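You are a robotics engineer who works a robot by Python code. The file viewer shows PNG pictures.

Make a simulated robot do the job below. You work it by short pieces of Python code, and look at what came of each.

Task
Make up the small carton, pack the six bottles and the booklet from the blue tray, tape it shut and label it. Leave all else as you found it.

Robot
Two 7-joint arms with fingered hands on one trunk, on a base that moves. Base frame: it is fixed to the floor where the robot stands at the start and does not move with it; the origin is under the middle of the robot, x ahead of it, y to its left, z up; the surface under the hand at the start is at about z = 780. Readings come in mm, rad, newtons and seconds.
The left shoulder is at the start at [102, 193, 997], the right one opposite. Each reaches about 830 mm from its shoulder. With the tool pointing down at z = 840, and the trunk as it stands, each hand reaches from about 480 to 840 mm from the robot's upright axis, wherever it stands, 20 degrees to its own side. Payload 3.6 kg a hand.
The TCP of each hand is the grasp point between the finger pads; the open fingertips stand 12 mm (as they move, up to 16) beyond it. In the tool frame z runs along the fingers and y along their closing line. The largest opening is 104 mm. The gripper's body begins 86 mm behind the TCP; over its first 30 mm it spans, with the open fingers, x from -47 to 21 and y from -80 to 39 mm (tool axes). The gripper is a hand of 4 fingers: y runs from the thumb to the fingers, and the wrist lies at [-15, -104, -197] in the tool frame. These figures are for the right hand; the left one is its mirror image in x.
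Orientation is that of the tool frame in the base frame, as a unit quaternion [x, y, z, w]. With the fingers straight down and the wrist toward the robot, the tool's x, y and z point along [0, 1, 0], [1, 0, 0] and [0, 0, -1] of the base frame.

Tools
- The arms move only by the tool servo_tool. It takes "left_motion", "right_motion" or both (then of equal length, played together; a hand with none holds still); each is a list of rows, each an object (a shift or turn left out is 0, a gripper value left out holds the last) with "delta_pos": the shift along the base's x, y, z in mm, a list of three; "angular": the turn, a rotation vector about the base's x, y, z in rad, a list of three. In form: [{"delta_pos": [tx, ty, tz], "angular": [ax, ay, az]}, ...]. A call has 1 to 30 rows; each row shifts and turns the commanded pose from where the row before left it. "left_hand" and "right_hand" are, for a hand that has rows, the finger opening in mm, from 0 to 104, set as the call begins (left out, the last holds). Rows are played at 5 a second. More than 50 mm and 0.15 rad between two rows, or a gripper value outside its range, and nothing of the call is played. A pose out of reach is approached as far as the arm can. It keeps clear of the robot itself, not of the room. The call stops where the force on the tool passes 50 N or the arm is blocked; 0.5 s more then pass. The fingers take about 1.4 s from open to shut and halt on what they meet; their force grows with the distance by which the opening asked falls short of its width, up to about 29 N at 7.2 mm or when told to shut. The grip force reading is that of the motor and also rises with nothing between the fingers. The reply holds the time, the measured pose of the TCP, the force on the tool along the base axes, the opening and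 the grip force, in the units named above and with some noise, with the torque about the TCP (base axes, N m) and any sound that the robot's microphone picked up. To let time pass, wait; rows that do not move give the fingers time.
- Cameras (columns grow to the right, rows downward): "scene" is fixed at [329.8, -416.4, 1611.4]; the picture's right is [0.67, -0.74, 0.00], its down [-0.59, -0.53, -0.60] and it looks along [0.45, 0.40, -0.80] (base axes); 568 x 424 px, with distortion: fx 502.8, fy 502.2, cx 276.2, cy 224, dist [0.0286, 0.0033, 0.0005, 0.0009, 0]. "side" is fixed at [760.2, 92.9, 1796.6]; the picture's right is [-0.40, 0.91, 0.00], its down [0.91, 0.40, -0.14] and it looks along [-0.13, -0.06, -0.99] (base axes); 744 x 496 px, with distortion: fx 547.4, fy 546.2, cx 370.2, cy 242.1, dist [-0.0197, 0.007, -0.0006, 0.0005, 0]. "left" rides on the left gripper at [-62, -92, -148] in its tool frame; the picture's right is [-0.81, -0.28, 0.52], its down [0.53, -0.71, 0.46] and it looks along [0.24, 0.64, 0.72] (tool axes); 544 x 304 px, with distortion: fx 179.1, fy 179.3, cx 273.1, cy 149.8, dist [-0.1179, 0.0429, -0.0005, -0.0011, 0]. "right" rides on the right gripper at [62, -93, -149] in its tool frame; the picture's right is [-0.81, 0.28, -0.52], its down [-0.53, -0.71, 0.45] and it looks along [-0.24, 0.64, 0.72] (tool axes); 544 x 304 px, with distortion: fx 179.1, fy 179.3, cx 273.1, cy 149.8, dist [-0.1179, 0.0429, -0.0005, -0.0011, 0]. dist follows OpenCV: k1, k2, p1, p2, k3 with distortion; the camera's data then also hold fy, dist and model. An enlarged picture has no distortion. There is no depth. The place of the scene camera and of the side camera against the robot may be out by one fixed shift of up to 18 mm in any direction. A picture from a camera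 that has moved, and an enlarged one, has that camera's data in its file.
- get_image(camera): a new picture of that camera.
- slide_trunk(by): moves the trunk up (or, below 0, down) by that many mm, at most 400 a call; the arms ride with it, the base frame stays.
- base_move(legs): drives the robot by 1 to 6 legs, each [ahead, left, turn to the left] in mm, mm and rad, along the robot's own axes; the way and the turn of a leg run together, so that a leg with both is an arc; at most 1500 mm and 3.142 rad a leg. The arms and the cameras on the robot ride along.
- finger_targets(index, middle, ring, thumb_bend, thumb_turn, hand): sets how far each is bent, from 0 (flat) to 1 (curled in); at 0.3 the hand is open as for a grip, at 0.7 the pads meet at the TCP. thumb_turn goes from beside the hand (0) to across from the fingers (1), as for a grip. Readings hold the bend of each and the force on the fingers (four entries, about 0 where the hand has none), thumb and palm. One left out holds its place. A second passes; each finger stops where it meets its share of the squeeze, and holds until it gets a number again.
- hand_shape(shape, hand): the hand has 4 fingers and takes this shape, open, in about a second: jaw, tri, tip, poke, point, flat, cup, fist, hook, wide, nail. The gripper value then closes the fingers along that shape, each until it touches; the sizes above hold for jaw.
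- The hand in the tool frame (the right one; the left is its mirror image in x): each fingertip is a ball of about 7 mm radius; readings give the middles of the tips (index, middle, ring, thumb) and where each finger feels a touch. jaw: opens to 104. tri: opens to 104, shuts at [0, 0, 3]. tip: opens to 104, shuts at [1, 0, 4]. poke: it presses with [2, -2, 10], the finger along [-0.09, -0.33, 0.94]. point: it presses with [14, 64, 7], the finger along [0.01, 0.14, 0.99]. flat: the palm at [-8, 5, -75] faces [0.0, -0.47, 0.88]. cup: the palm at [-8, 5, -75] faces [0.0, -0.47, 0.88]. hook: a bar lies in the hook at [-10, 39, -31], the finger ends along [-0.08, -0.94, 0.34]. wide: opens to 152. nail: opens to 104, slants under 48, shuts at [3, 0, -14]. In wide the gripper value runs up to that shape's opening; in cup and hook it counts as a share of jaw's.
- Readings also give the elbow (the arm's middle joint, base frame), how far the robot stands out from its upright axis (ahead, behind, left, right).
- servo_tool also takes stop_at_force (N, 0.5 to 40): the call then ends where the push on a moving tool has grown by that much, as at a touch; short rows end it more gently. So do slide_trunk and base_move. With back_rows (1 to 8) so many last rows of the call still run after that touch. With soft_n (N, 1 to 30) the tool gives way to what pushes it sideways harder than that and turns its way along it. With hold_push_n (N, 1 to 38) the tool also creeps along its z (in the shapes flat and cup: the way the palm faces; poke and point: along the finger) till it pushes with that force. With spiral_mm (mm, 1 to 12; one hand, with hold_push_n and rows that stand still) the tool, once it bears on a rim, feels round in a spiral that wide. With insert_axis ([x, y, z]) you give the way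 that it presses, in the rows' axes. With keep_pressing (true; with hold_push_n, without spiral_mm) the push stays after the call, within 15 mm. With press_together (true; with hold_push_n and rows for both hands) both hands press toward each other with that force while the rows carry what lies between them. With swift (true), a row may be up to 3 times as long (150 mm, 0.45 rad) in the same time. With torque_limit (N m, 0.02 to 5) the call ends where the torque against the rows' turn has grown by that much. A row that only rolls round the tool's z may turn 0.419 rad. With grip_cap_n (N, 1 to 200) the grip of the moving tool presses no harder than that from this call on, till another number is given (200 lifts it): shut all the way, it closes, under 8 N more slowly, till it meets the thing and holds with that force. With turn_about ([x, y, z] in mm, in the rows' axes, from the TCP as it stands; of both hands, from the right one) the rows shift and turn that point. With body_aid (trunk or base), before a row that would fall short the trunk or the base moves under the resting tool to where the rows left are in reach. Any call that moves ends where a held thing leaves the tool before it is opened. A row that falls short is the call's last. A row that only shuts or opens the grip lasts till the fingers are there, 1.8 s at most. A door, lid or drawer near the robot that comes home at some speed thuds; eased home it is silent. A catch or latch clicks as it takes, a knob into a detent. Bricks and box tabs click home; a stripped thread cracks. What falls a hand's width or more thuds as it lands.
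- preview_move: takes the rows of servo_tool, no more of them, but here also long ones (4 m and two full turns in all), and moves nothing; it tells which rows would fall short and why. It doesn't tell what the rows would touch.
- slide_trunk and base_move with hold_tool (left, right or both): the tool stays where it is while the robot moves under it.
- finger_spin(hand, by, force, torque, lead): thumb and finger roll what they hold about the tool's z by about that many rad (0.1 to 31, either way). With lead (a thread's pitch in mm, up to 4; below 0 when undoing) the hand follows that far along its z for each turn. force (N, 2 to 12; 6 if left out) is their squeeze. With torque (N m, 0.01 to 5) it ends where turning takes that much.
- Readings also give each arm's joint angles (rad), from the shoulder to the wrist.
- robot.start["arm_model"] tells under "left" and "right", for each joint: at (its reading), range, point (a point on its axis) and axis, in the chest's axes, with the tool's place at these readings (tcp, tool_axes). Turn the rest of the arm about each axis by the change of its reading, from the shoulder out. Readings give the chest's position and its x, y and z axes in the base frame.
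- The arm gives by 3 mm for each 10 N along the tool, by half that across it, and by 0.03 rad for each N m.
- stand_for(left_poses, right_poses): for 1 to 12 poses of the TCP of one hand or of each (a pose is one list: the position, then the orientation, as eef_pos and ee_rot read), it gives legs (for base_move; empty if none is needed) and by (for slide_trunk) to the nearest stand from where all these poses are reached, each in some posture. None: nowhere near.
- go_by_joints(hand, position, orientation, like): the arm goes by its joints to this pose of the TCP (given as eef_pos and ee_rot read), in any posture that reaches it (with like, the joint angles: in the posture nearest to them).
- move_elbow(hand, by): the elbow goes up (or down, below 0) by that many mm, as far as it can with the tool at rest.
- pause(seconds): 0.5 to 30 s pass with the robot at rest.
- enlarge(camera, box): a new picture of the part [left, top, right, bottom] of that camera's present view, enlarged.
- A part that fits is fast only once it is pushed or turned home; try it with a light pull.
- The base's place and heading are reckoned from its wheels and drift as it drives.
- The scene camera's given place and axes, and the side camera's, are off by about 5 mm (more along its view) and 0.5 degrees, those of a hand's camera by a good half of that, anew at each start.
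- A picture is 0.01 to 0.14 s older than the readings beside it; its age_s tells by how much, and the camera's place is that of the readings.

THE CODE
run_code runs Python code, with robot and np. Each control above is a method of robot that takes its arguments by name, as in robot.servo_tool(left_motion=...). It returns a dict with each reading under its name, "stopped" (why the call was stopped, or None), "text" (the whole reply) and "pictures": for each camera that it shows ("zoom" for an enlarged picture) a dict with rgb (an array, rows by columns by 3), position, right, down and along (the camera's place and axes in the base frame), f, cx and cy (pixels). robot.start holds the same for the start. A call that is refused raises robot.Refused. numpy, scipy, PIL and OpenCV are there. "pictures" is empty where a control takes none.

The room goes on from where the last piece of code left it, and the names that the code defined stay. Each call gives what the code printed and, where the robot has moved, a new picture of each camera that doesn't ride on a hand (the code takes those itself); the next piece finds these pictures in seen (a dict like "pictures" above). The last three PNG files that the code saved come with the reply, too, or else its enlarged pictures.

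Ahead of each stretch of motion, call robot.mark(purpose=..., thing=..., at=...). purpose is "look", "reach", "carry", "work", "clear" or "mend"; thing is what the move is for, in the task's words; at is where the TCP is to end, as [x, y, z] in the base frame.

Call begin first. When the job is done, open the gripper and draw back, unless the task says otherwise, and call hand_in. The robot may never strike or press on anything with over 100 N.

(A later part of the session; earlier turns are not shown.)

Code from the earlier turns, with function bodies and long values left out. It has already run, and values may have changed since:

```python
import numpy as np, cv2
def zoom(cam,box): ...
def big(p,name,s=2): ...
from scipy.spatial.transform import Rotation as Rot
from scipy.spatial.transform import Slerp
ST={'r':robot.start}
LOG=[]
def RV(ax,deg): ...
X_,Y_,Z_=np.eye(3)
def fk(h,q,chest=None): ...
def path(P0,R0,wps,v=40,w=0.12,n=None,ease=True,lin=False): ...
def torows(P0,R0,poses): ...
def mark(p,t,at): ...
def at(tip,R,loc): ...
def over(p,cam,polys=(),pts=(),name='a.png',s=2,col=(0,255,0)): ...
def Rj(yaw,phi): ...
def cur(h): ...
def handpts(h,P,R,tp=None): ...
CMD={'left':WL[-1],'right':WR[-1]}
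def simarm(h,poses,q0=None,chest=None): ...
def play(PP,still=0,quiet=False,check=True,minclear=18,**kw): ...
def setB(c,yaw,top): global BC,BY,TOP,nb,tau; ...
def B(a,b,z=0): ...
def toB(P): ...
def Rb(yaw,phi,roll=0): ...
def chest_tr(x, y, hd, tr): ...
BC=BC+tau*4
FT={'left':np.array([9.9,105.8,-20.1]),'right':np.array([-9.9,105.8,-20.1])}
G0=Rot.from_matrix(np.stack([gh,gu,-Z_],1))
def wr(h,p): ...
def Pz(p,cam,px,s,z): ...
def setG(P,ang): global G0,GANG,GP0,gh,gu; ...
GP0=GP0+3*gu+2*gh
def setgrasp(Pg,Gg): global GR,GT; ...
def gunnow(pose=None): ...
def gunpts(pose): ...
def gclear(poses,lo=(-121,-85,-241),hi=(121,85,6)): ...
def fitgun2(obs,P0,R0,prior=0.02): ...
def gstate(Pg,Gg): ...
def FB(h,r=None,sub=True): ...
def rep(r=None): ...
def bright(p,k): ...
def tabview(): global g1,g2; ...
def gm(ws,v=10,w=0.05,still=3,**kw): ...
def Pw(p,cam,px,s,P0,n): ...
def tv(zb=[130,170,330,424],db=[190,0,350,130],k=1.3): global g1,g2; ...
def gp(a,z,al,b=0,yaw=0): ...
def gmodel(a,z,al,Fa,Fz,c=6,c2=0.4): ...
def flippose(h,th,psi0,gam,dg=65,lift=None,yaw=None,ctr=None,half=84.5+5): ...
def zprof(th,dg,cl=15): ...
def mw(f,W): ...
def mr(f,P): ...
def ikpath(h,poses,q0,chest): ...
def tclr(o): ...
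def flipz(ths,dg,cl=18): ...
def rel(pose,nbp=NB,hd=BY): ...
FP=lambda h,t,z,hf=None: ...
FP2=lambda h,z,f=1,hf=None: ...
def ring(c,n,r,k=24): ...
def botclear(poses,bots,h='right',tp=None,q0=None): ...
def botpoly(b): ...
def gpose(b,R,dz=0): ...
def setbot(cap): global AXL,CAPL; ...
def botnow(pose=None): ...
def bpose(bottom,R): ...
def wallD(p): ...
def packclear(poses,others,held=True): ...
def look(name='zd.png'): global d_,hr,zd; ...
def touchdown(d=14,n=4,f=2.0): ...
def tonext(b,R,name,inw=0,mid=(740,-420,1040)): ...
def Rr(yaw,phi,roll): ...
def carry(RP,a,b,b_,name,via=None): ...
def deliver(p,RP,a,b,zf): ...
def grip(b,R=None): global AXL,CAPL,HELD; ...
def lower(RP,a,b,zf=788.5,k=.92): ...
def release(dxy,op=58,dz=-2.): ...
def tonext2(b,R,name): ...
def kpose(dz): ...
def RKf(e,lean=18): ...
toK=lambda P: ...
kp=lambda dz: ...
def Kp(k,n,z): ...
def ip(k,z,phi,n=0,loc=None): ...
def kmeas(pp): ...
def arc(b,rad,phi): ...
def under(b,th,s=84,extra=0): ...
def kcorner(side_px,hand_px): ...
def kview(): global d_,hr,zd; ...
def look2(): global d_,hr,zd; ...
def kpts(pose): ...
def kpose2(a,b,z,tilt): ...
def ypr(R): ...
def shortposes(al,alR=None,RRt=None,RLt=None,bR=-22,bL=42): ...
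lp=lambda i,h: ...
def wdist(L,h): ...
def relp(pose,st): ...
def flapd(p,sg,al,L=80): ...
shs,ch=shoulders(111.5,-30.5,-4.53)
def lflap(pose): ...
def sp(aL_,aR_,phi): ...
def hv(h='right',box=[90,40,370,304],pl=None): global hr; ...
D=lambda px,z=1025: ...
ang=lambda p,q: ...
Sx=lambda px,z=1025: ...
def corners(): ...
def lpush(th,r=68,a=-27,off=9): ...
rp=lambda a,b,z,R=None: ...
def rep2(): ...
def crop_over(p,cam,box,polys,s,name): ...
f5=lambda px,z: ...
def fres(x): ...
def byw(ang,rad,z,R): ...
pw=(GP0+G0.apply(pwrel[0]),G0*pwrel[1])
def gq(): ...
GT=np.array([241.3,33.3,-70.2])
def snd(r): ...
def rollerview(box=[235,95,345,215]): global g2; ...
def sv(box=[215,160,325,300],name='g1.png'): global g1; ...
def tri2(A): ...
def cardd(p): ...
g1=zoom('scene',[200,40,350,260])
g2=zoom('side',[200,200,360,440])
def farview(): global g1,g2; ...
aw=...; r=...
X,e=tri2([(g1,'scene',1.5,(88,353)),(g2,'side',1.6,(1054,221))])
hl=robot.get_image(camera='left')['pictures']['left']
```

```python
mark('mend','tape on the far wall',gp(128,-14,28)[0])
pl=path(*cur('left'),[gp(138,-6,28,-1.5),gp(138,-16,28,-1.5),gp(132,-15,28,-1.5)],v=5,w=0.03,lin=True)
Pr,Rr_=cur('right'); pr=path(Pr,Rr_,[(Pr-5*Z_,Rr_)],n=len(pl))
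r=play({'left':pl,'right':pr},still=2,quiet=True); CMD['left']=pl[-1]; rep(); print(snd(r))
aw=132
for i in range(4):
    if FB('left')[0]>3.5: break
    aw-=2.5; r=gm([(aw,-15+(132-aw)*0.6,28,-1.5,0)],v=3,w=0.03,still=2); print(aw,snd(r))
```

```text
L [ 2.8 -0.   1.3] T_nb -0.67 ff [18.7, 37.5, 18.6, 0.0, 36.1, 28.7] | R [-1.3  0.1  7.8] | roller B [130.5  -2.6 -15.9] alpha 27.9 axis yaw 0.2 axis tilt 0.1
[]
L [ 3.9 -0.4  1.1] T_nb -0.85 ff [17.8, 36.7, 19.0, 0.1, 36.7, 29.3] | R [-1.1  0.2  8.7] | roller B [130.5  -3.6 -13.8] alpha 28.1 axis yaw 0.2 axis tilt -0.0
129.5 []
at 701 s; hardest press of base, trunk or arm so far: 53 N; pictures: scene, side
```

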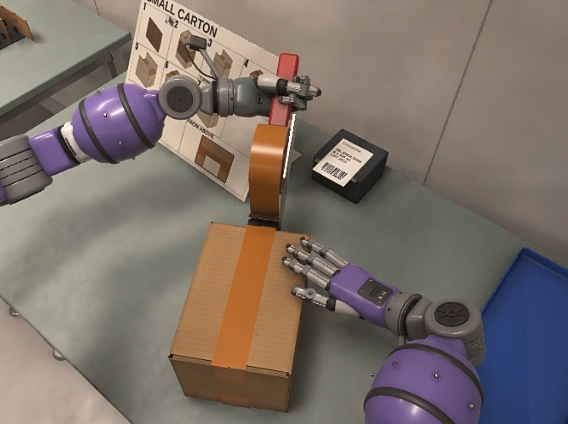

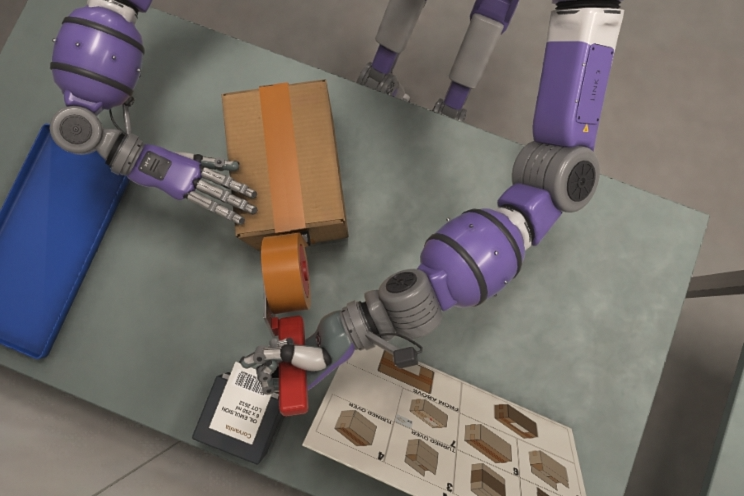

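```python
mark('work','tape on the far wall',gp(128,-46,28)[0])
aw=128.5
for zt in (-24,-36,-47):
    r=gm([(aw,zt,28,-1.5,0)],v=5,w=0.03,still=2); print(snd(r))
    F=FB('left')
    if abs(F[2])>5 or F[0]>10: print('halt'); break
    aw+=np.clip((F[0]-5)*1.0,-3,3); print('aw',aw)
farview()
```

```text
L [ 5.3 -0.1  1.8] T_nb -0.96 ff [17.3, 36.4, 19.7, 0.1, 37.3, 30.1] | R [-0.4  0.9  9.6] | roller B [129.7  -1.8 -24.3] alpha 28.5 axis yaw 0.1 axis tilt -0.0
    heard rip
['heard: rip']
aw 128.8
L [3.6 0.4 1.5] T_nb -0.94 ff [17.6, 36.6, 19.4, 0.1, 37.3, 30.3] | R [0.3 1.9 9.4] | roller B [128.8  -0.5 -35.1] alpha 28.2 axis yaw 0.1 axis tilt -0.2
    heard rip
['heard: rip']
aw 127.4
L [ 4.6 -0.3  2. ] T_nb -0.93 ff [17.4, 36.3, 19.7, 0.0, 37.3, 30.2] | R [-0.2  1.2  9.5] | roller B [129.6  -1.1 -48. ] alpha 28.2 axis yaw 0.1 axis tilt -0.0
[]
aw 127.0
at 706 s; hardest press of base, trunk or arm so far: 53 N; pictures: scene, side, g1.png, g2.png
```

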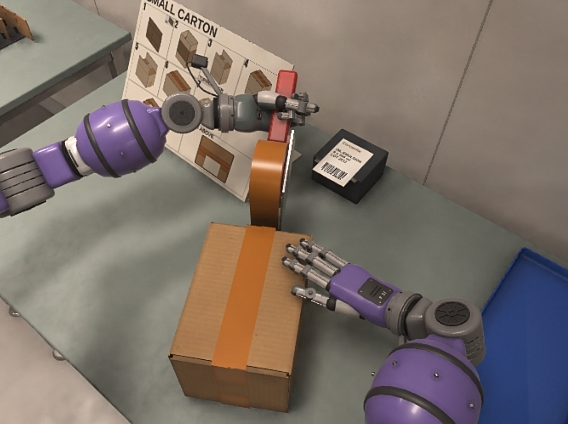

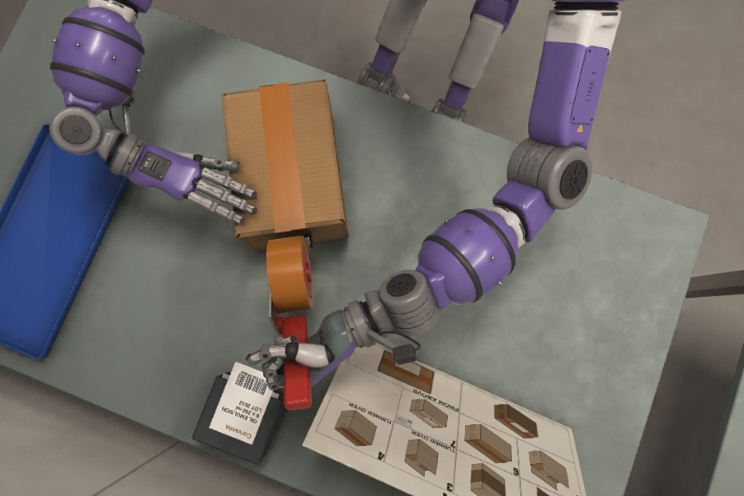

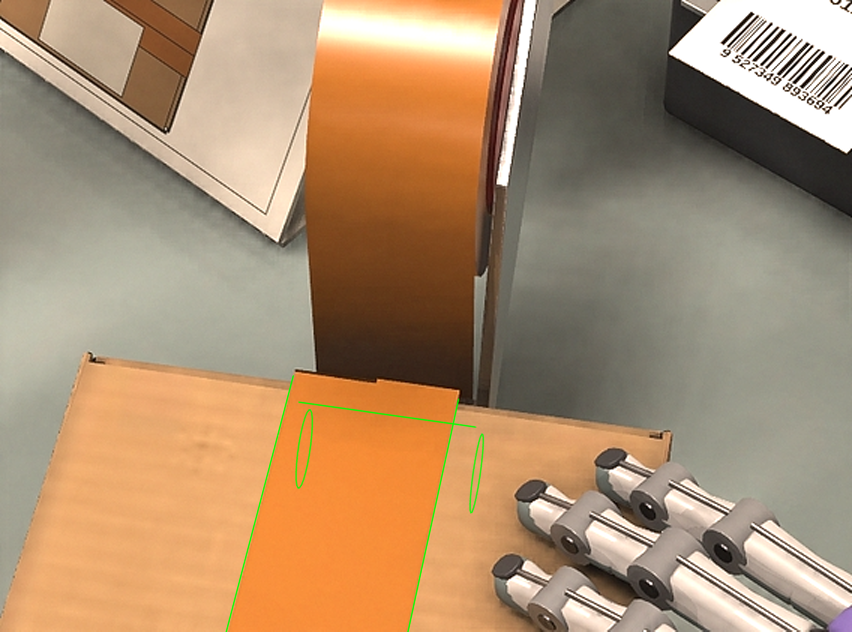

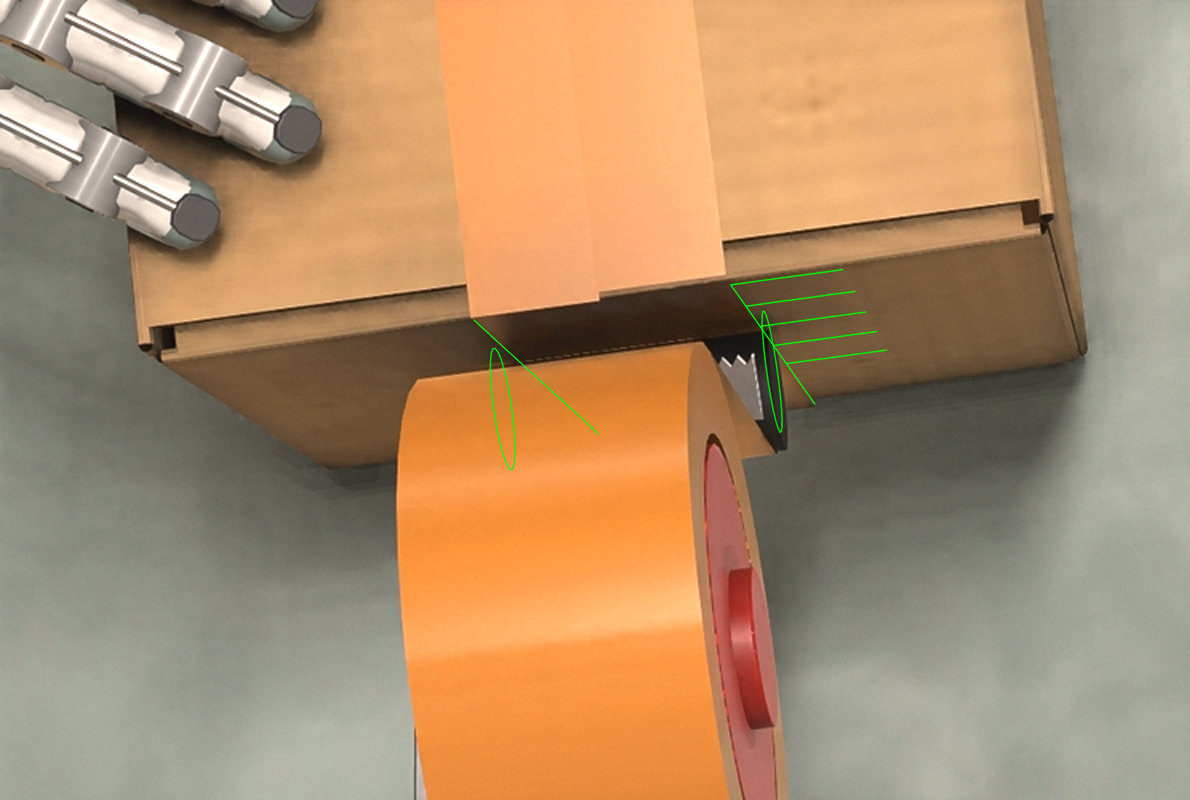

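```python
mark('work','cut the tape',gp(122,-47,46)[0])
r=gm([(122,-47,46,-1.5,0)],v=7,w=0.035,still=2); print(snd(r))
farview()
```

```text
L [ 4.2 -0.   0.2] T_nb -1.14 ff [16.2, 35.4, 21.8, 0.1, 39.9, 34.0] | R [-0.7  0.5  9.2] | roller B [127.7   0.9 -51. ] alpha 46.8 axis yaw -0.2 axis tilt 0.1
    heard snap
['heard: snap']
at 710 s; hardest press of base, trunk or arm so far: 53 N; pictures: scene, side, g1.png, g2.png
```

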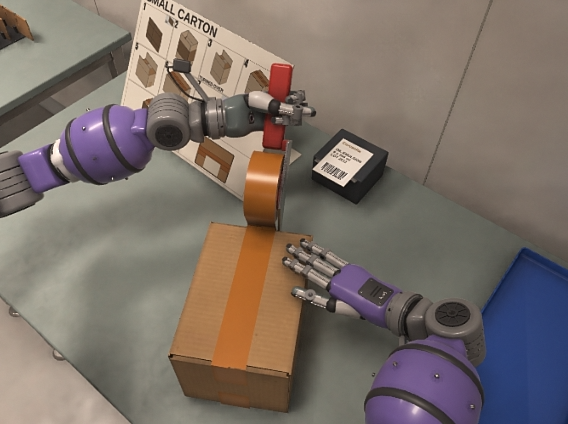

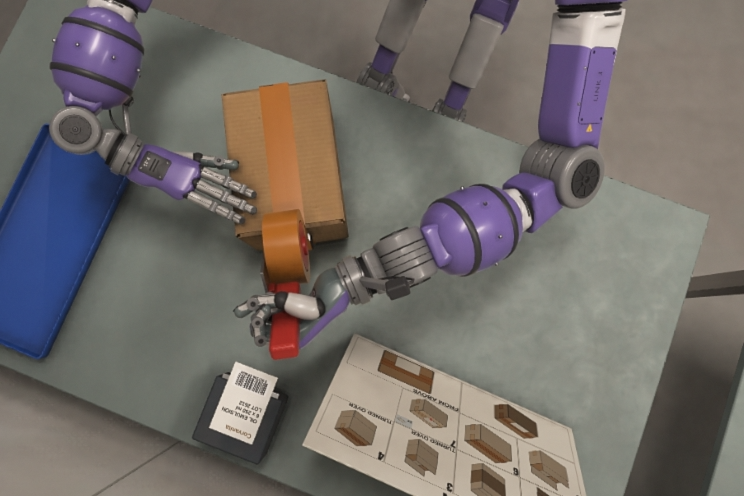

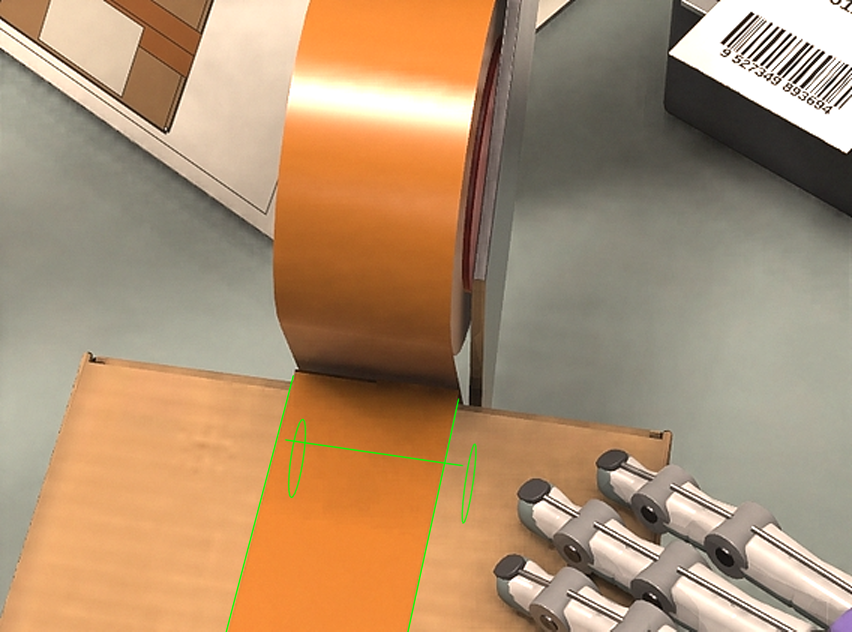

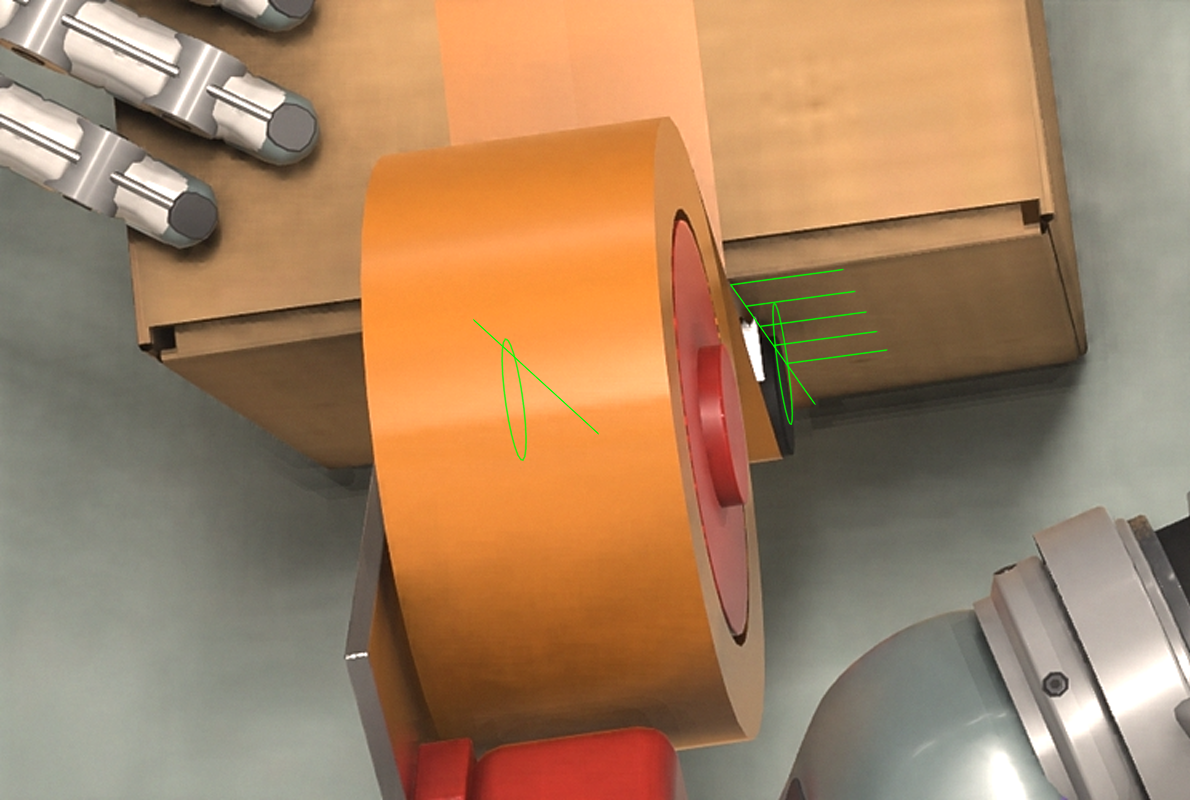

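```python
W=[gp(150,-40,46,0),gp(160,-5,47,45),gp(150,25,48,115)]
p=path(*cur('left'),W,v=28,w=0.08)
print([min(round(cardd(q)-r_) for q,r_ in handpts('left',P,R,ST['r']['left_fingertips'])) for P,R in p],gclear(p,(-121,-85,-161),(121,85,6)))
print([round(cardd(gunnow(x)[0]+gunnow(x)[1].apply([285,36,-10]))-15) for x in p])
mark('carry','tape gun',pw[0])
r=play({'left':p},quiet=True); rep()
g2=zoom('side',[230,195,360,280]); z=dict(g2); z['rgb']=np.clip(g2['rgb']*1.7,0,255); over(z,'side',[[B(120,30,z_),B(120,45,z_)] for z_ in(0,-25,-50,-75,-100)],name='g2.png',s=1.8)
g1=zoom('scene',[160,210,320,424]); big(bright(g1,1.3),'g1.png',2)
```

```text
[96, 85, 83, 88, 101, 119, 128] [(4, 104), (22, 116), (26, 134), (27, 149), (26, 161), (25, 171), (23, 174)]
[117, 113, 129, 148, 168, 189, 198]
L [0.3 0.1 0.5] T_nb -0.36 ff [19.9, 38.4, 19.3, 0.0, 35.0, 27.3] | R [-0.1  0.6 10.7] | roller B [145.  115.7  24.4] alpha 47.2 axis yaw 0.4 axis tilt 0.2
at 711 s; hardest press of base, trunk or arm so far: 53 N; pictures: scene, side, g2.png, g1.png
```

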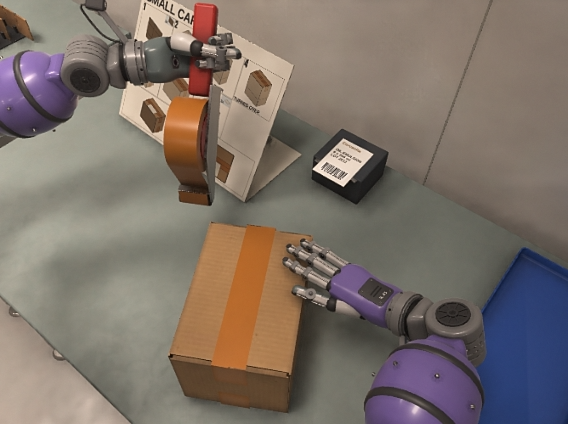

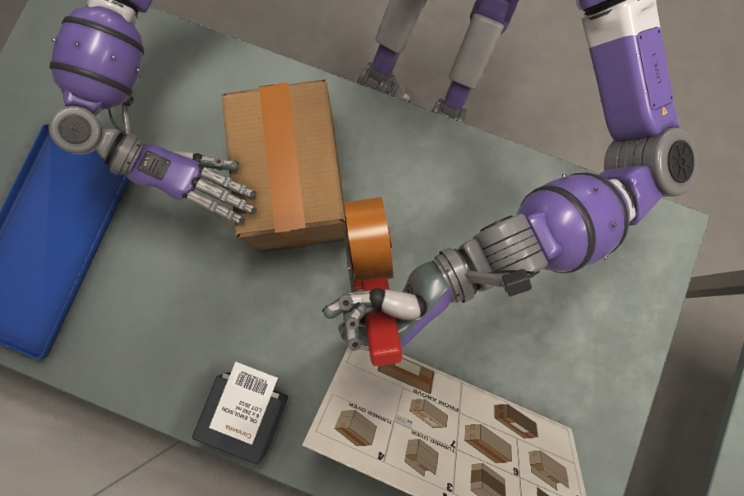

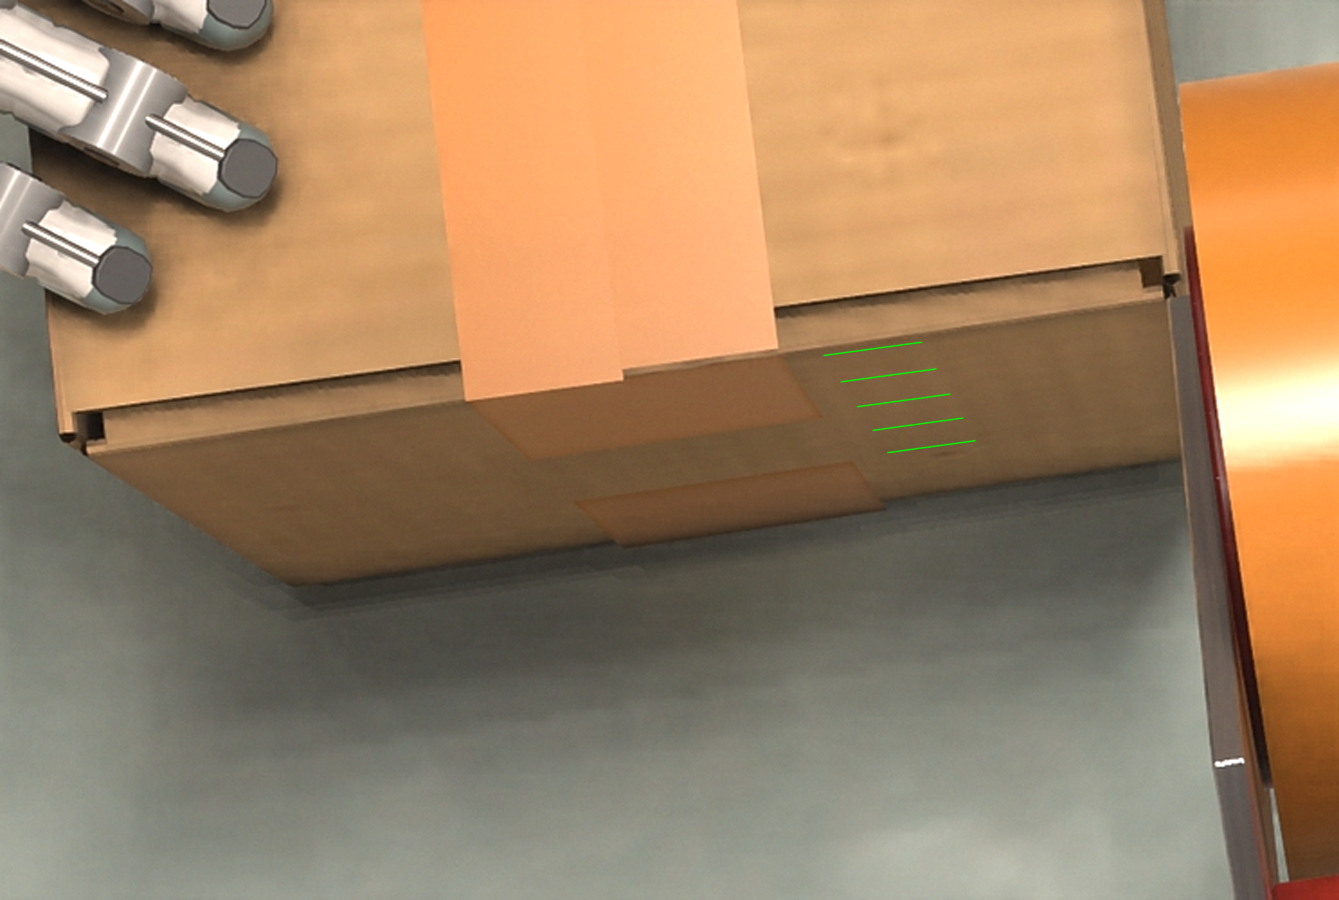

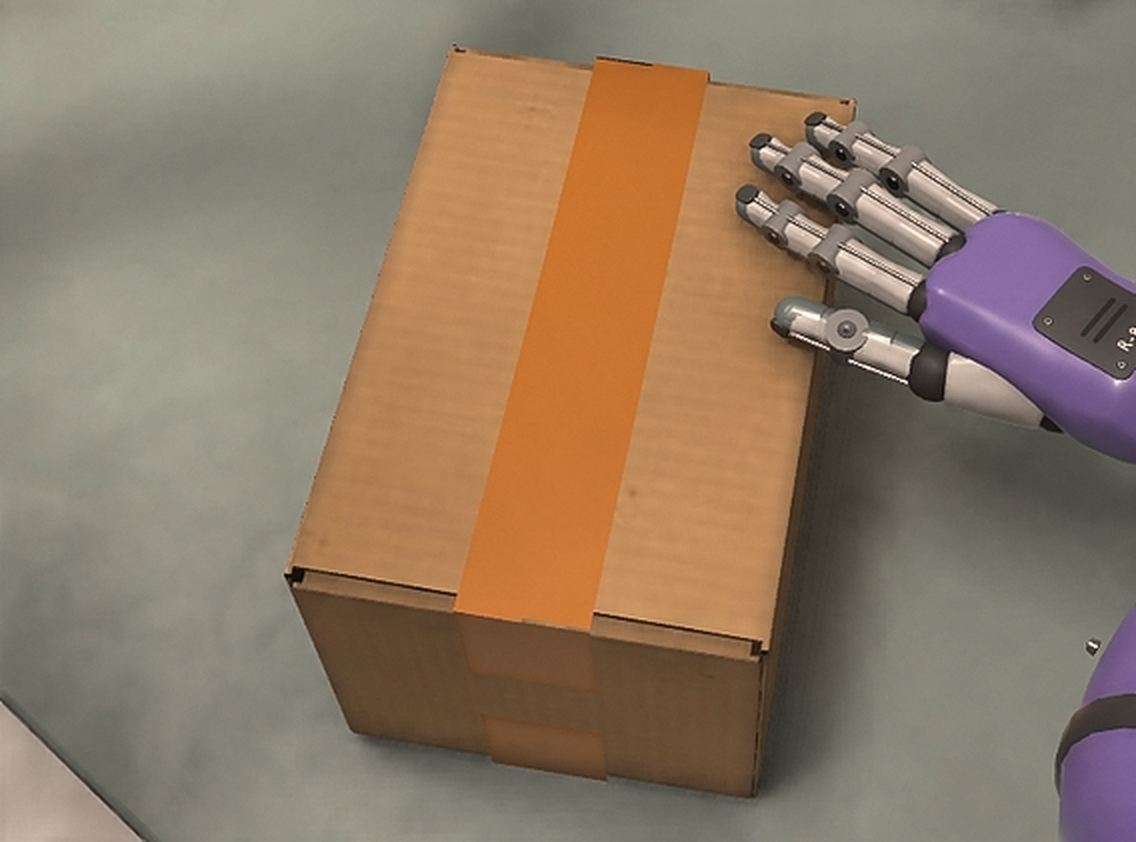

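```python
l1=zoom('scene',[305,120,395,210]); big(bright(l1,1.8),'a.png',2)
l2=zoom('side',[185,350,300,475]); big(bright(l2,1.8),'b.png',1.6)
c2=zoom('side',[355,340,470,440]); big(bright(c2,1.3),'c.png',1.6)
```

```text
at 711 s; hardest press of base, trunk or arm so far: 53 N; pictures: a.png, b.png, c.png
```

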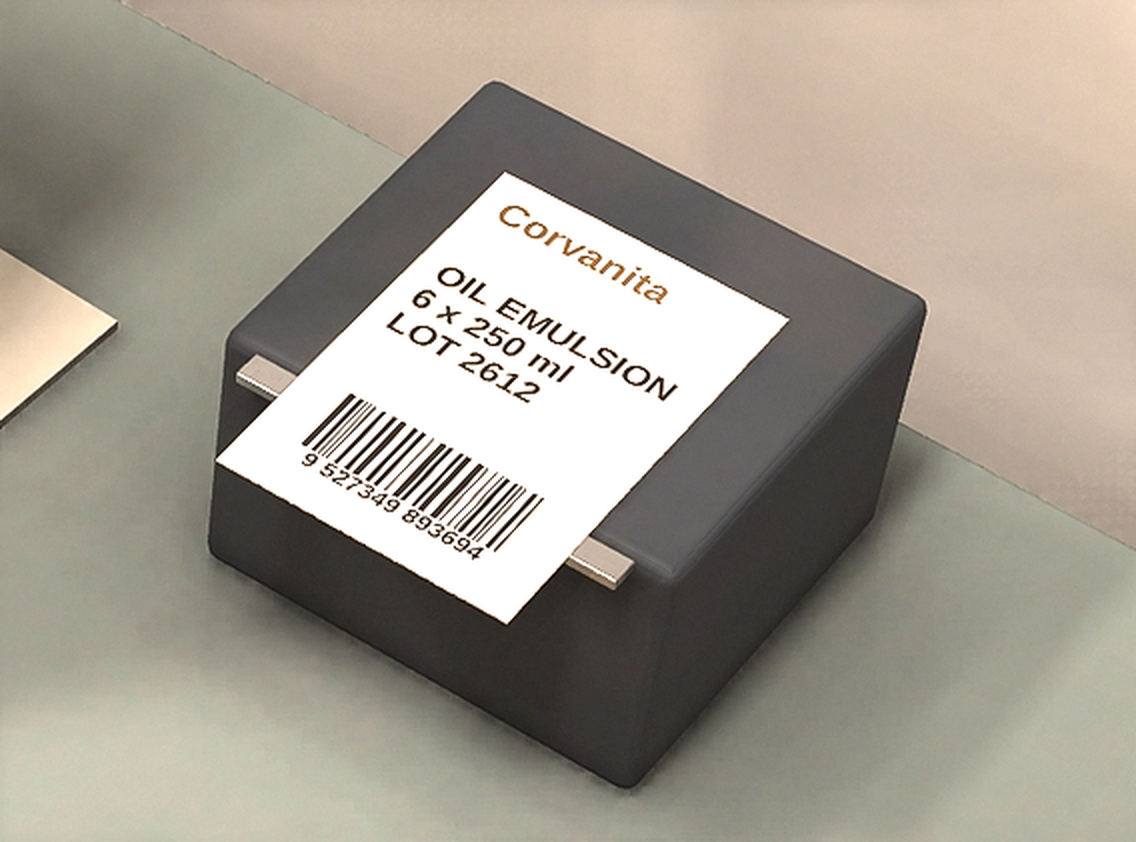

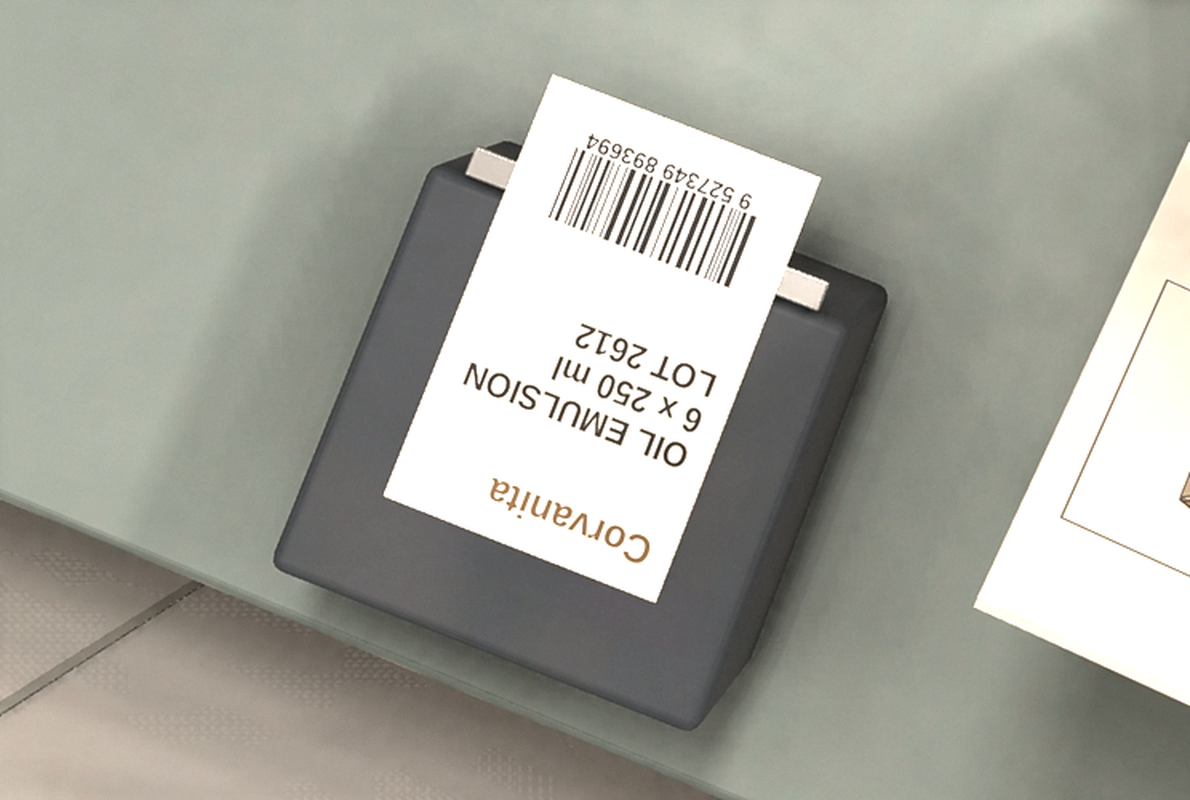

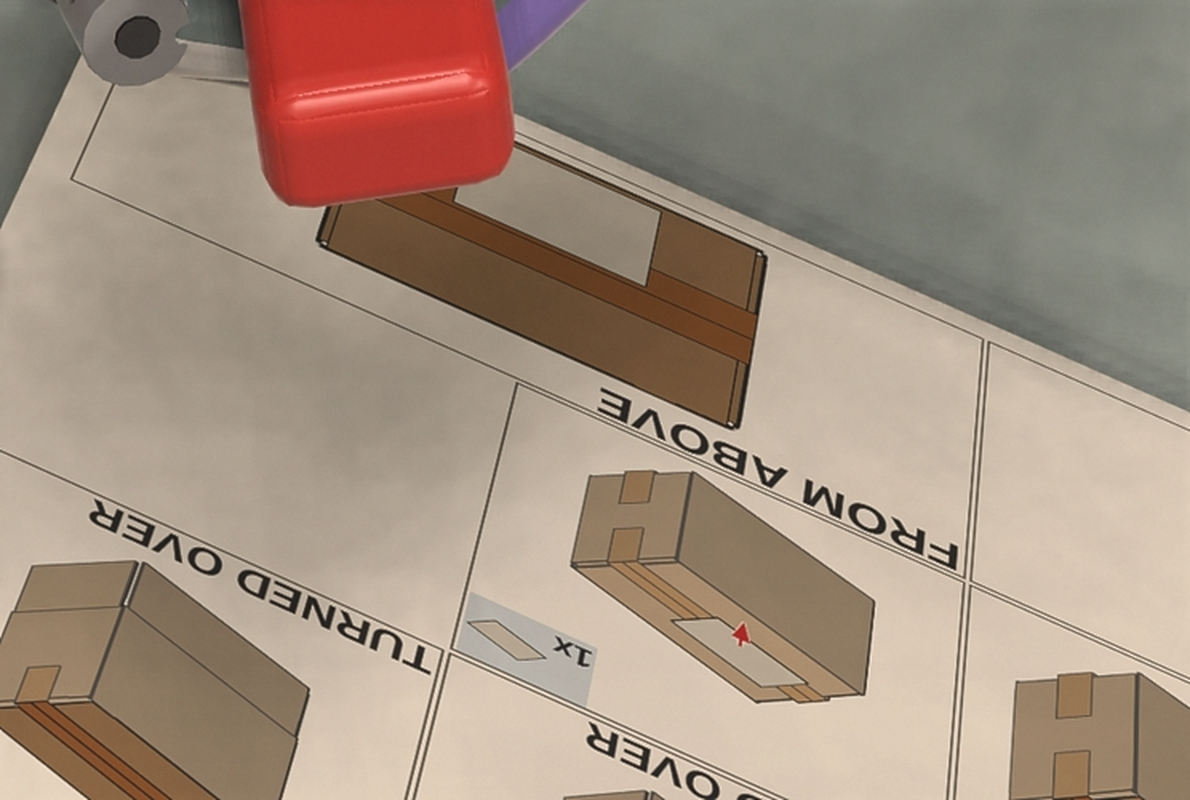

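```python
names=['FR','FL','BL','BR','lipR','lipL']
sc=[(508,624),(215,462),(506,172),(789,319),(616,583),(237,374)]; sd=[(553,74),(821,178),(656,602),(384,496),(478,148),(830,281)]
LB={}
for n_,a_,b_ in zip(names,sc,sd):
    X,e=tri2([(l1,'scene',2,a_),(l2,'side',1.6,b_)]); LB[n_]=X; print(n_,X.round(1),e)
le1=(LB['BL']+LB['BR']-LB['FL']-LB['FR'])/2; print('len',np.linalg.norm(le1),'yaw',np.degrees(np.arctan2(le1[1],le1[0])),'width',np.linalg.norm(LB['FL']-LB['FR']))
le1[2]=0; le1/=np.linalg.norm(le1); le2=np.cross(Z_,le1); LY=np.degrees(np.arctan2(le1[1],le1[0]))
print('lip front from label front',(LB['lipR']-LB['FR'])@le1,(LB['lipL']-LB['FL'])@le1,'lip side',(LB['lipR']-LB['FR'])@le2)
X,e=tri2([(l1,'scene',2,(668,577)),(l2,'side',1.6,(432,172))]); print('dispenser front right top',X.round(1),e,(X-LB['FR'])@le1,(X-LB['FR'])@le2)
print('box',BC,BY,'base',ST['r']['robot x, y, heading'])
for i in range(len(LOG)):
    L=LOG[i]
    if L['right_shape']=='tip' and L['right_finger forces'][0]>4: print(i,L['right_finger_gap'],L['right_fingertips'][0],L['right_fingertips'][3],L['right_finger forces'],L.get('right_touch'),np.round(L['right_joint angles'],1))
```

```text
FR [916.1 -92.1 855.4] [np.float64(0.3), np.float64(0.3)]
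FL [911.5 -16.3 855.2] [np.float64(0.6), np.float64(0.6)]
BL [1024.5   -9.6  857.3] [np.float64(0.4), np.float64(0.4)]
BR [1029.3  -85.   856.8] [np.float64(0.4), np.float64(0.4)]
lipR [ 941.3 -101.9  854.7] [np.float64(0.2), np.float64(0.2)]
lipL [934.5  -3.2 855.9] [np.float64(0.1), np.float64(0.1)]
len 113.29092224475224 yaw 3.45970808461458 width 75.96392972161428
lip front from label front 24.551877260378674 23.684054636413467 lip side -11.340716234090069
dispenser front right top [ 951.  -109.6  854.5] [np.float64(1.1), np.float64(1.1)] 33.82184174049498 -19.608916242406703
box [ 584.8 -147.5  941. ] 31.75 base [111.4, -30.9, -0.079]
177 91.8 [-0.6, 53.6, 3.8] [-1.7, -53.1, 2.7] [7.3, 0.1, 0.0, 0.0, 9.9, 0.0] [[1.6, 57.7, 9.0], None, None, [0.7, -61.7, 8.1]] [ 1.9  1.3 -1.9  2.1  0.5 -1.3  1.4]
178 90.7 [-1.2, 47.2, 5.3] [-3.3, -48.0, 3.6] [10.0, 0.1, 0.0, 0.0, 12.3, 0.1] [[1.4, 49.7, 8.9], None, None, [-1.0, -52.2, 8.9]] [ 1.9  1.3 -1.9  2.1  0.5 -1.3  1.4]
181 93.5 [0.2, 55.0, 2.9] [-1.8, -58.2, 2.2] [8.4, 0.0, 0.0, 0.0, 15.1, 0.0] [[1.3, 57.5, 7.2], None, None, [-0.1, -61.2, 7.7]] [ 1.8  1.5 -1.9  2.1  0.5 -0.9  1.5]
182 90.7 [0.7, 42.3, 6.3] [-1.4, -51.1, 4.3] [19.7, 0.0, 0.1, 0.1, 20.0, 0.0] [[0.1, 44.2, 9.7], None, None, [0.3, -52.9, 7.6]] [ 1.8  1.5 -1.9  2.1  0.5 -0.9  1.5]
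192 0.8 [8.4, 5.4, 5.0] [3.4, -9.2, 3.2] [12.5, 0.1, 0.0, 0.0, 12.1, 0.0] [[7.3, 1.0, 4.0], None, None, [2.4, -3.6, 3.3]] [ 1.9  1.4 -1.6  1.9  1.5 -1.3  0.9]
193 0.0 [1.9, 5.1, 5.4] [0.1, -8.4, 2.5] [11.4, 0.0, 0.0, 0.0, 11.1, 0.1] [[0.8, 2.0, 4.3], None, None, [-0.3, -2.8, 3.5]] [ 2.4  0.3 -1.6  1.3  2.1 -1.8  1.1]
194 0.0 [3.1, 5.5, 4.4] [2.2, -8.5, 2.3] [12.2, 0.1, 0.0, 0.0, 12.2, 0.0] [[2.8, 1.2, 4.1], None, None, [2.3, -3.7, 2.6]] [ 2.2  0.3 -1.7  1.4  2.  -1.6  1.2]
195 0.0 [3.1, 5.5, 4.4] [2.2, -8.5, 2.3] [12.2, 0.1, 0.0, 0.0, 12.2, 0.0] [[2.4, 0.6, 4.2], None, None, [1.3, -4.4, 2.6]] [ 2.2  0.3 -1.7  1.4  2.  -1.6  1.2]
196 0.0 [3.1, 5.5, 4.4] [2.2, -8.5, 2.3] [12.0, 0.0, 0.0, 0.1, 12.1, 0.0] [[3.6, 1.1, 3.2], None, None, [2.4, -4.2, 2.4]] [ 2.2  0.3 -1.7  1.4  2.  -1.6  1.2]
at 711 s; hardest press of base, trunk or arm so far: 53 N; pictures: none, as the robot has not moved
```

```python
PT=np.array([2.6,-1.5,3.4])      # pinch point in the tool
def Rup(yaw,psi): return Rj(yaw+180,-(90-psi))   # palm up, fingers toward yaw, pitched down by psi
PINL=LB['FR']+11*le1+12*le2; PINL[2]=855.3
def takepose(beta,d=0,dz=0):
    R=Rup(LY+beta,8.5); return at(PINL-d*RV(Z_,LY+beta).apply(X_)+dz*Z_,R,PT)
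def laypose(beta,tl=17,dz=0,da=0,db=0):
    R=RV(tau,-tl)*Rup(BY+beta,8.5); t=np.radians(tl)
    return at(B(-45.5+da,-4-64*np.cos(t)+db,5+64*np.sin(t)+dz),R,PT)
print('check',toB(BC+laypose(70)[1].apply(Z_)).round(2),toB(BC+laypose(70)[1].apply(Y_)).round(2))
pinL=at(B(-5,-12,14),Rb(-105,18),FT['left'])
for beta in (45,60,75):
  for st,tr in [((111,-31,-4.5),0),((170,-120,8),60),((200,-150,10),160),((215,-200,15),160),((230,-120,5),160),((240,-60,0),160),((200,-100,5),80)]:
    ch=chest_tr(*st,tr); sh_={h:fk(h,np.zeros(7),ch)[2][1] for h in('left','right')}
    d=lambda h,p: round(np.linalg.norm(wr(h,p)-sh_[h]))
    print(beta,st,tr,'take',d('right',takepose(beta)),'pre',d('right',takepose(beta,40)),'lay',d('right',laypose(beta)),'left',d('left',pinL))
  print(wr('right',takepose(beta)).round(0),wr('right',laypose(beta)).round(0))
```

```text
check [ 0.3  0.8 -0.4] [-0.1 -0.4 -0.9]
45 (111, -31, -4.5) 0 take 595 pre 568 lay 354 left 305
45 (170, -120, 8) 60 take 519 pre 488 lay 234 left 286
45 (200, -150, 10) 160 take 531 pre 500 lay 202 left 298
45 (215, -200, 15) 160 take 514 pre 481 lay 168 left 309
45 (230, -120, 5) 160 take 513 pre 483 lay 193 left 251
45 (240, -60, 0) 160 take 511 pre 484 lay 221 left 231
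45 (200, -100, 5) 80 take 504 pre 474 lay 218 left 250
[ 792. -205.  986.] [ 499. -364. 1124.]
60 (111, -31, -4.5) 0 take 632 pre 615 lay 400 left 305
60 (170, -120, 8) 60 take 551 pre 530 lay 282 left 286
60 (200, -150, 10) 160 take 559 pre 537 lay 248 left 298
60 (215, -200, 15) 160 take 539 pre 515 lay 214 left 309
60 (230, -120, 5) 160 take 542 pre 522 lay 239 left 251
60 (240, -60, 0) 160 take 544 pre 527 lay 265 left 231
60 (200, -100, 5) 80 take 536 pre 516 lay 266 left 250
[ 829. -235.  986.] [ 545. -372. 1134.]
75 (111, -31, -4.5) 0 take 676 pre 670 lay 442 left 305
75 (170, -120, 8) 60 take 592 pre 583 lay 327 left 286
75 (200, -150, 10) 160 take 598 pre 586 lay 293 left 298
75 (215, -200, 15) 160 take 576 pre 562 lay 261 left 309
75 (230, -120, 5) 160 take 582 pre 572 lay 283 left 251
75 (240, -60, 0) 160 take 586 pre 580 lay 306 left 231
75 (200, -100, 5) 80 take 578 pre 569 lay 310 left 250
[ 872. -255.  986.] [ 592. -368. 1140.]
at 711 s; hardest press of base, trunk or arm so far: 53 N; pictures: none, as the robot has not moved
```

```python
def gpose(Pg,Gg): R=Gg*GR.inv(); return (np.array(Pg,float)-R.apply(GT),R)
setG((512,380),-163); flat=gpose(GP0,G0); print('flat TCP',flat[0].round(0),ypr(flat[1]),'wrist',round(np.linalg.norm(wr('left',flat)-shs['left'])))
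CMD.pop('left',None); P0,R0=cur('left'); Pg0,Gg0=gunnow(); print(np.degrees((G0*Gg0.inv()).magnitude()))
gs=Slerp([0,1],Rot.concatenate([Gg0,G0]))
above=gpose(GP0+[0,0,45],G0)
W=[gpose((640,130,985),gs(0.2)),gpose((610,260,970),gs(0.5)),gpose((555,365,910),gs(0.82)),above]
p=path(P0,R0,W,v=38,w=0.11); o=simarm('left',p+[flat]); gc=gclear(p,(-121,-85,-161),(121,85,6))
for x,y,g_ in zip(p,o,gc): print(x[0].round(0),'wr',wr('left',x).round(0),round(np.linalg.norm(wr('left',x)-shs['left'])),g_,'card',round(min(cardd(q) for q in list(gunpts(x))+[gunnow(x)[0]+gunnow(x)[1].apply([291,36,0]),x[0]])),y[1][3].round(0),y[0].round(1))
print(robot.preview_move(left_motion=torows(P0,R0,[p[i] for i in np.unique(np.round(np.linspace(0,len(p)-1,29)).astype(int))]+[flat]))['text'])
```

```text
flat TCP [262. 372. 752.] [-84. -25. -11.] wrist 321
157.5668540923359
[ 769.   39. 1194.] wr [ 627.  208. 1158.] 430 (27, 176) card 199 [ 409.  366. 1053.] [ 1.5  0.9 -0.7  1.7  1.4 -0.4  2.1]
[ 754.   38. 1204.] wr [ 627.  219. 1172.] 432 (46, 180) card 202 [ 406.  373. 1064.] [ 1.5  0.9 -0.7  1.7  1.6 -0.4  1.8]
[ 737.   38. 1212.] wr [ 626.  230. 1184.] 434 (67, 184) card 204 [ 405.  375. 1066.] [ 1.5  0.9 -0.7  1.7  1.8 -0.5  1.6]
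[ 720.   38. 1216.] wr [ 625.  239. 1195.] 435 (87, 186) card 207 [ 405.  375. 1066.] [ 1.5  0.9 -0.6  1.7  1.9 -0.6  1.4]
[ 701.   38. 1219.] wr [ 623.  246. 1205.] 435 (106, 188) card 210 [ 404.  376. 1066.] [ 1.5  0.9 -0.6  1.7  2.  -0.7  1.3]
[ 681.   38. 1218.] wr [ 619.  253. 1213.] 434 (125, 189) card 213 [ 402.  378. 1067.] [ 1.5  0.9 -0.6  1.7  2.  -0.8  1.2]
[ 658.   41. 1213.] wr [ 612.  259. 1218.] 430 (144, 188) card 216 [ 397.  383. 1068.] [ 1.5  0.9 -0.5  1.7  2.1 -0.9  1.1]
[ 632.   46. 1205.] wr [ 603.  267. 1220.] 423 (162, 184) card 220 [ 389.  389. 1068.] [ 1.5  1.  -0.5  1.8  2.1 -1.   1. ]
[ 606.   53. 1193.] wr [ 592.  274. 1220.] 415 (177, 179) card 223 [ 379.  397. 1067.] [ 1.4  1.  -0.5  1.8  2.2 -1.   0.9]
[ 578.   62. 1179.] wr [ 579.  281. 1219.] 405 (191, 174) card 227 [ 366.  406. 1068.] [ 1.4  1.  -0.4  1.9  2.2 -1.1  0.8]
[ 551.   71. 1163.] wr [ 566.  288. 1217.] 394 (201, 169) card 230 [ 352.  416. 1070.] [ 1.3  1.1 -0.4  1.9  2.3 -1.2  0.7]
[ 525.   82. 1147.] wr [ 553.  293. 1214.] 383 (210, 165) card 232 [ 337.  425. 1073.] [ 1.3  1.1 -0.4  2.   2.3 -1.2  0.6]
[ 500.   92. 1131.] wr [ 540.  296. 1212.] 373 (220, 163) card 234 [ 323.  433. 1078.] [ 1.2  1.2 -0.3  2.   2.3 -1.3  0.5]
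[ 476.  106. 1112.] wr [ 526.  301. 1208.] 361 (231, 159) card 237 [ 304.  443. 1087.] [ 1.1  1.3 -0.3  2.1  2.4 -1.3  0.4]
[ 451.  123. 1091.] wr [ 510.  308. 1200.] 348 (245, 154) card 239 [ 278.  455. 1108.] [ 1.   1.4 -0.2  2.1  2.4 -1.3  0.3]
[ 428.  142. 1068.] wr [ 494.  316. 1190.] 337 (260, 147) card 241 [ 243.  462. 1192.] [ 0.8  1.7 -0.2  2.1  2.6 -1.2 -0.1]
[ 406.  162. 1045.] wr [ 478.  325. 1179.] 326 (276, 139) card 242 [ 224.  458. 1225.] [ 0.9  1.8 -0.4  2.2  2.7 -1.2 -0.3]
[ 386.  183. 1021.] wr [ 461.  334. 1167.] 316 (293, 131) card 244 [ 209.  454. 1244.] [ 0.9  1.9 -0.6  2.2  2.7 -1.1 -0.5]
[366. 204. 996.] wr [ 444.  343. 1153.] 308 (312, 123) card 245 [ 196.  450. 1257.] [ 1.   2.  -0.7  2.3  2.6 -1.1 -0.6]
[348. 226. 971.] wr [ 428.  351. 1138.] 300 (331, 114) card 247 [ 186.  445. 1268.] [ 1.   2.  -0.8  2.3  2.5 -1.1 -0.8]
[331. 248. 945.] wr [ 411.  359. 1123.] 294 (349, 105) card 249 [ 179.  442. 1275.] [ 1.   2.1 -0.9  2.3  2.5 -1.1 -0.9]
[316. 270. 919.] wr [ 393.  365. 1106.] 288 (366, 96) card 251 [ 174.  439. 1281.] [ 1.   2.1 -1.   2.3  2.4 -1.  -1. ]
[301. 293. 893.] wr [ 375.  371. 1088.] 284 (378, 87) card 254 [ 172.  437. 1284.] [ 1.   2.1 -1.1  2.4  2.2 -0.9 -1.1]
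[288. 315. 865.] wr [ 357.  376. 1069.] 283 (385, 77) card 258 [ 174.  437. 1285.] [ 0.9  2.1 -1.2  2.4  2.1 -0.8 -1.2]
[277. 338. 838.] wr [ 339.  383. 1048.] 286 (391, 66) card 263 [ 178.  439. 1282.] [ 0.9  2.1 -1.3  2.3  2.  -0.7 -1.2]
[266. 362. 810.] wr [ 320.  390. 1025.] 293 (398, 53) card 269 [ 185.  442. 1275.] [ 0.9  2.1 -1.4  2.3  1.8 -0.6 -1.2]
[262. 372. 797.] wr [ 312.  393. 1014.] 297 (401, 46) card 272 [ 189.  444. 1271.] [ 0.8  2.1 -1.4  2.3  1.7 -0.5 -1.2]
every row is in reach
left fingertips at the last pose, as now bent (base frame): [[265.0, 370.0, 789.0], [284.0, 362.0, 802.0], [298.0, 369.0, 808.0], [280.0, 366.0, 755.0]]
at 711 s; hardest press of base, trunk or arm so far: 53 N; pictures: scene, side
```

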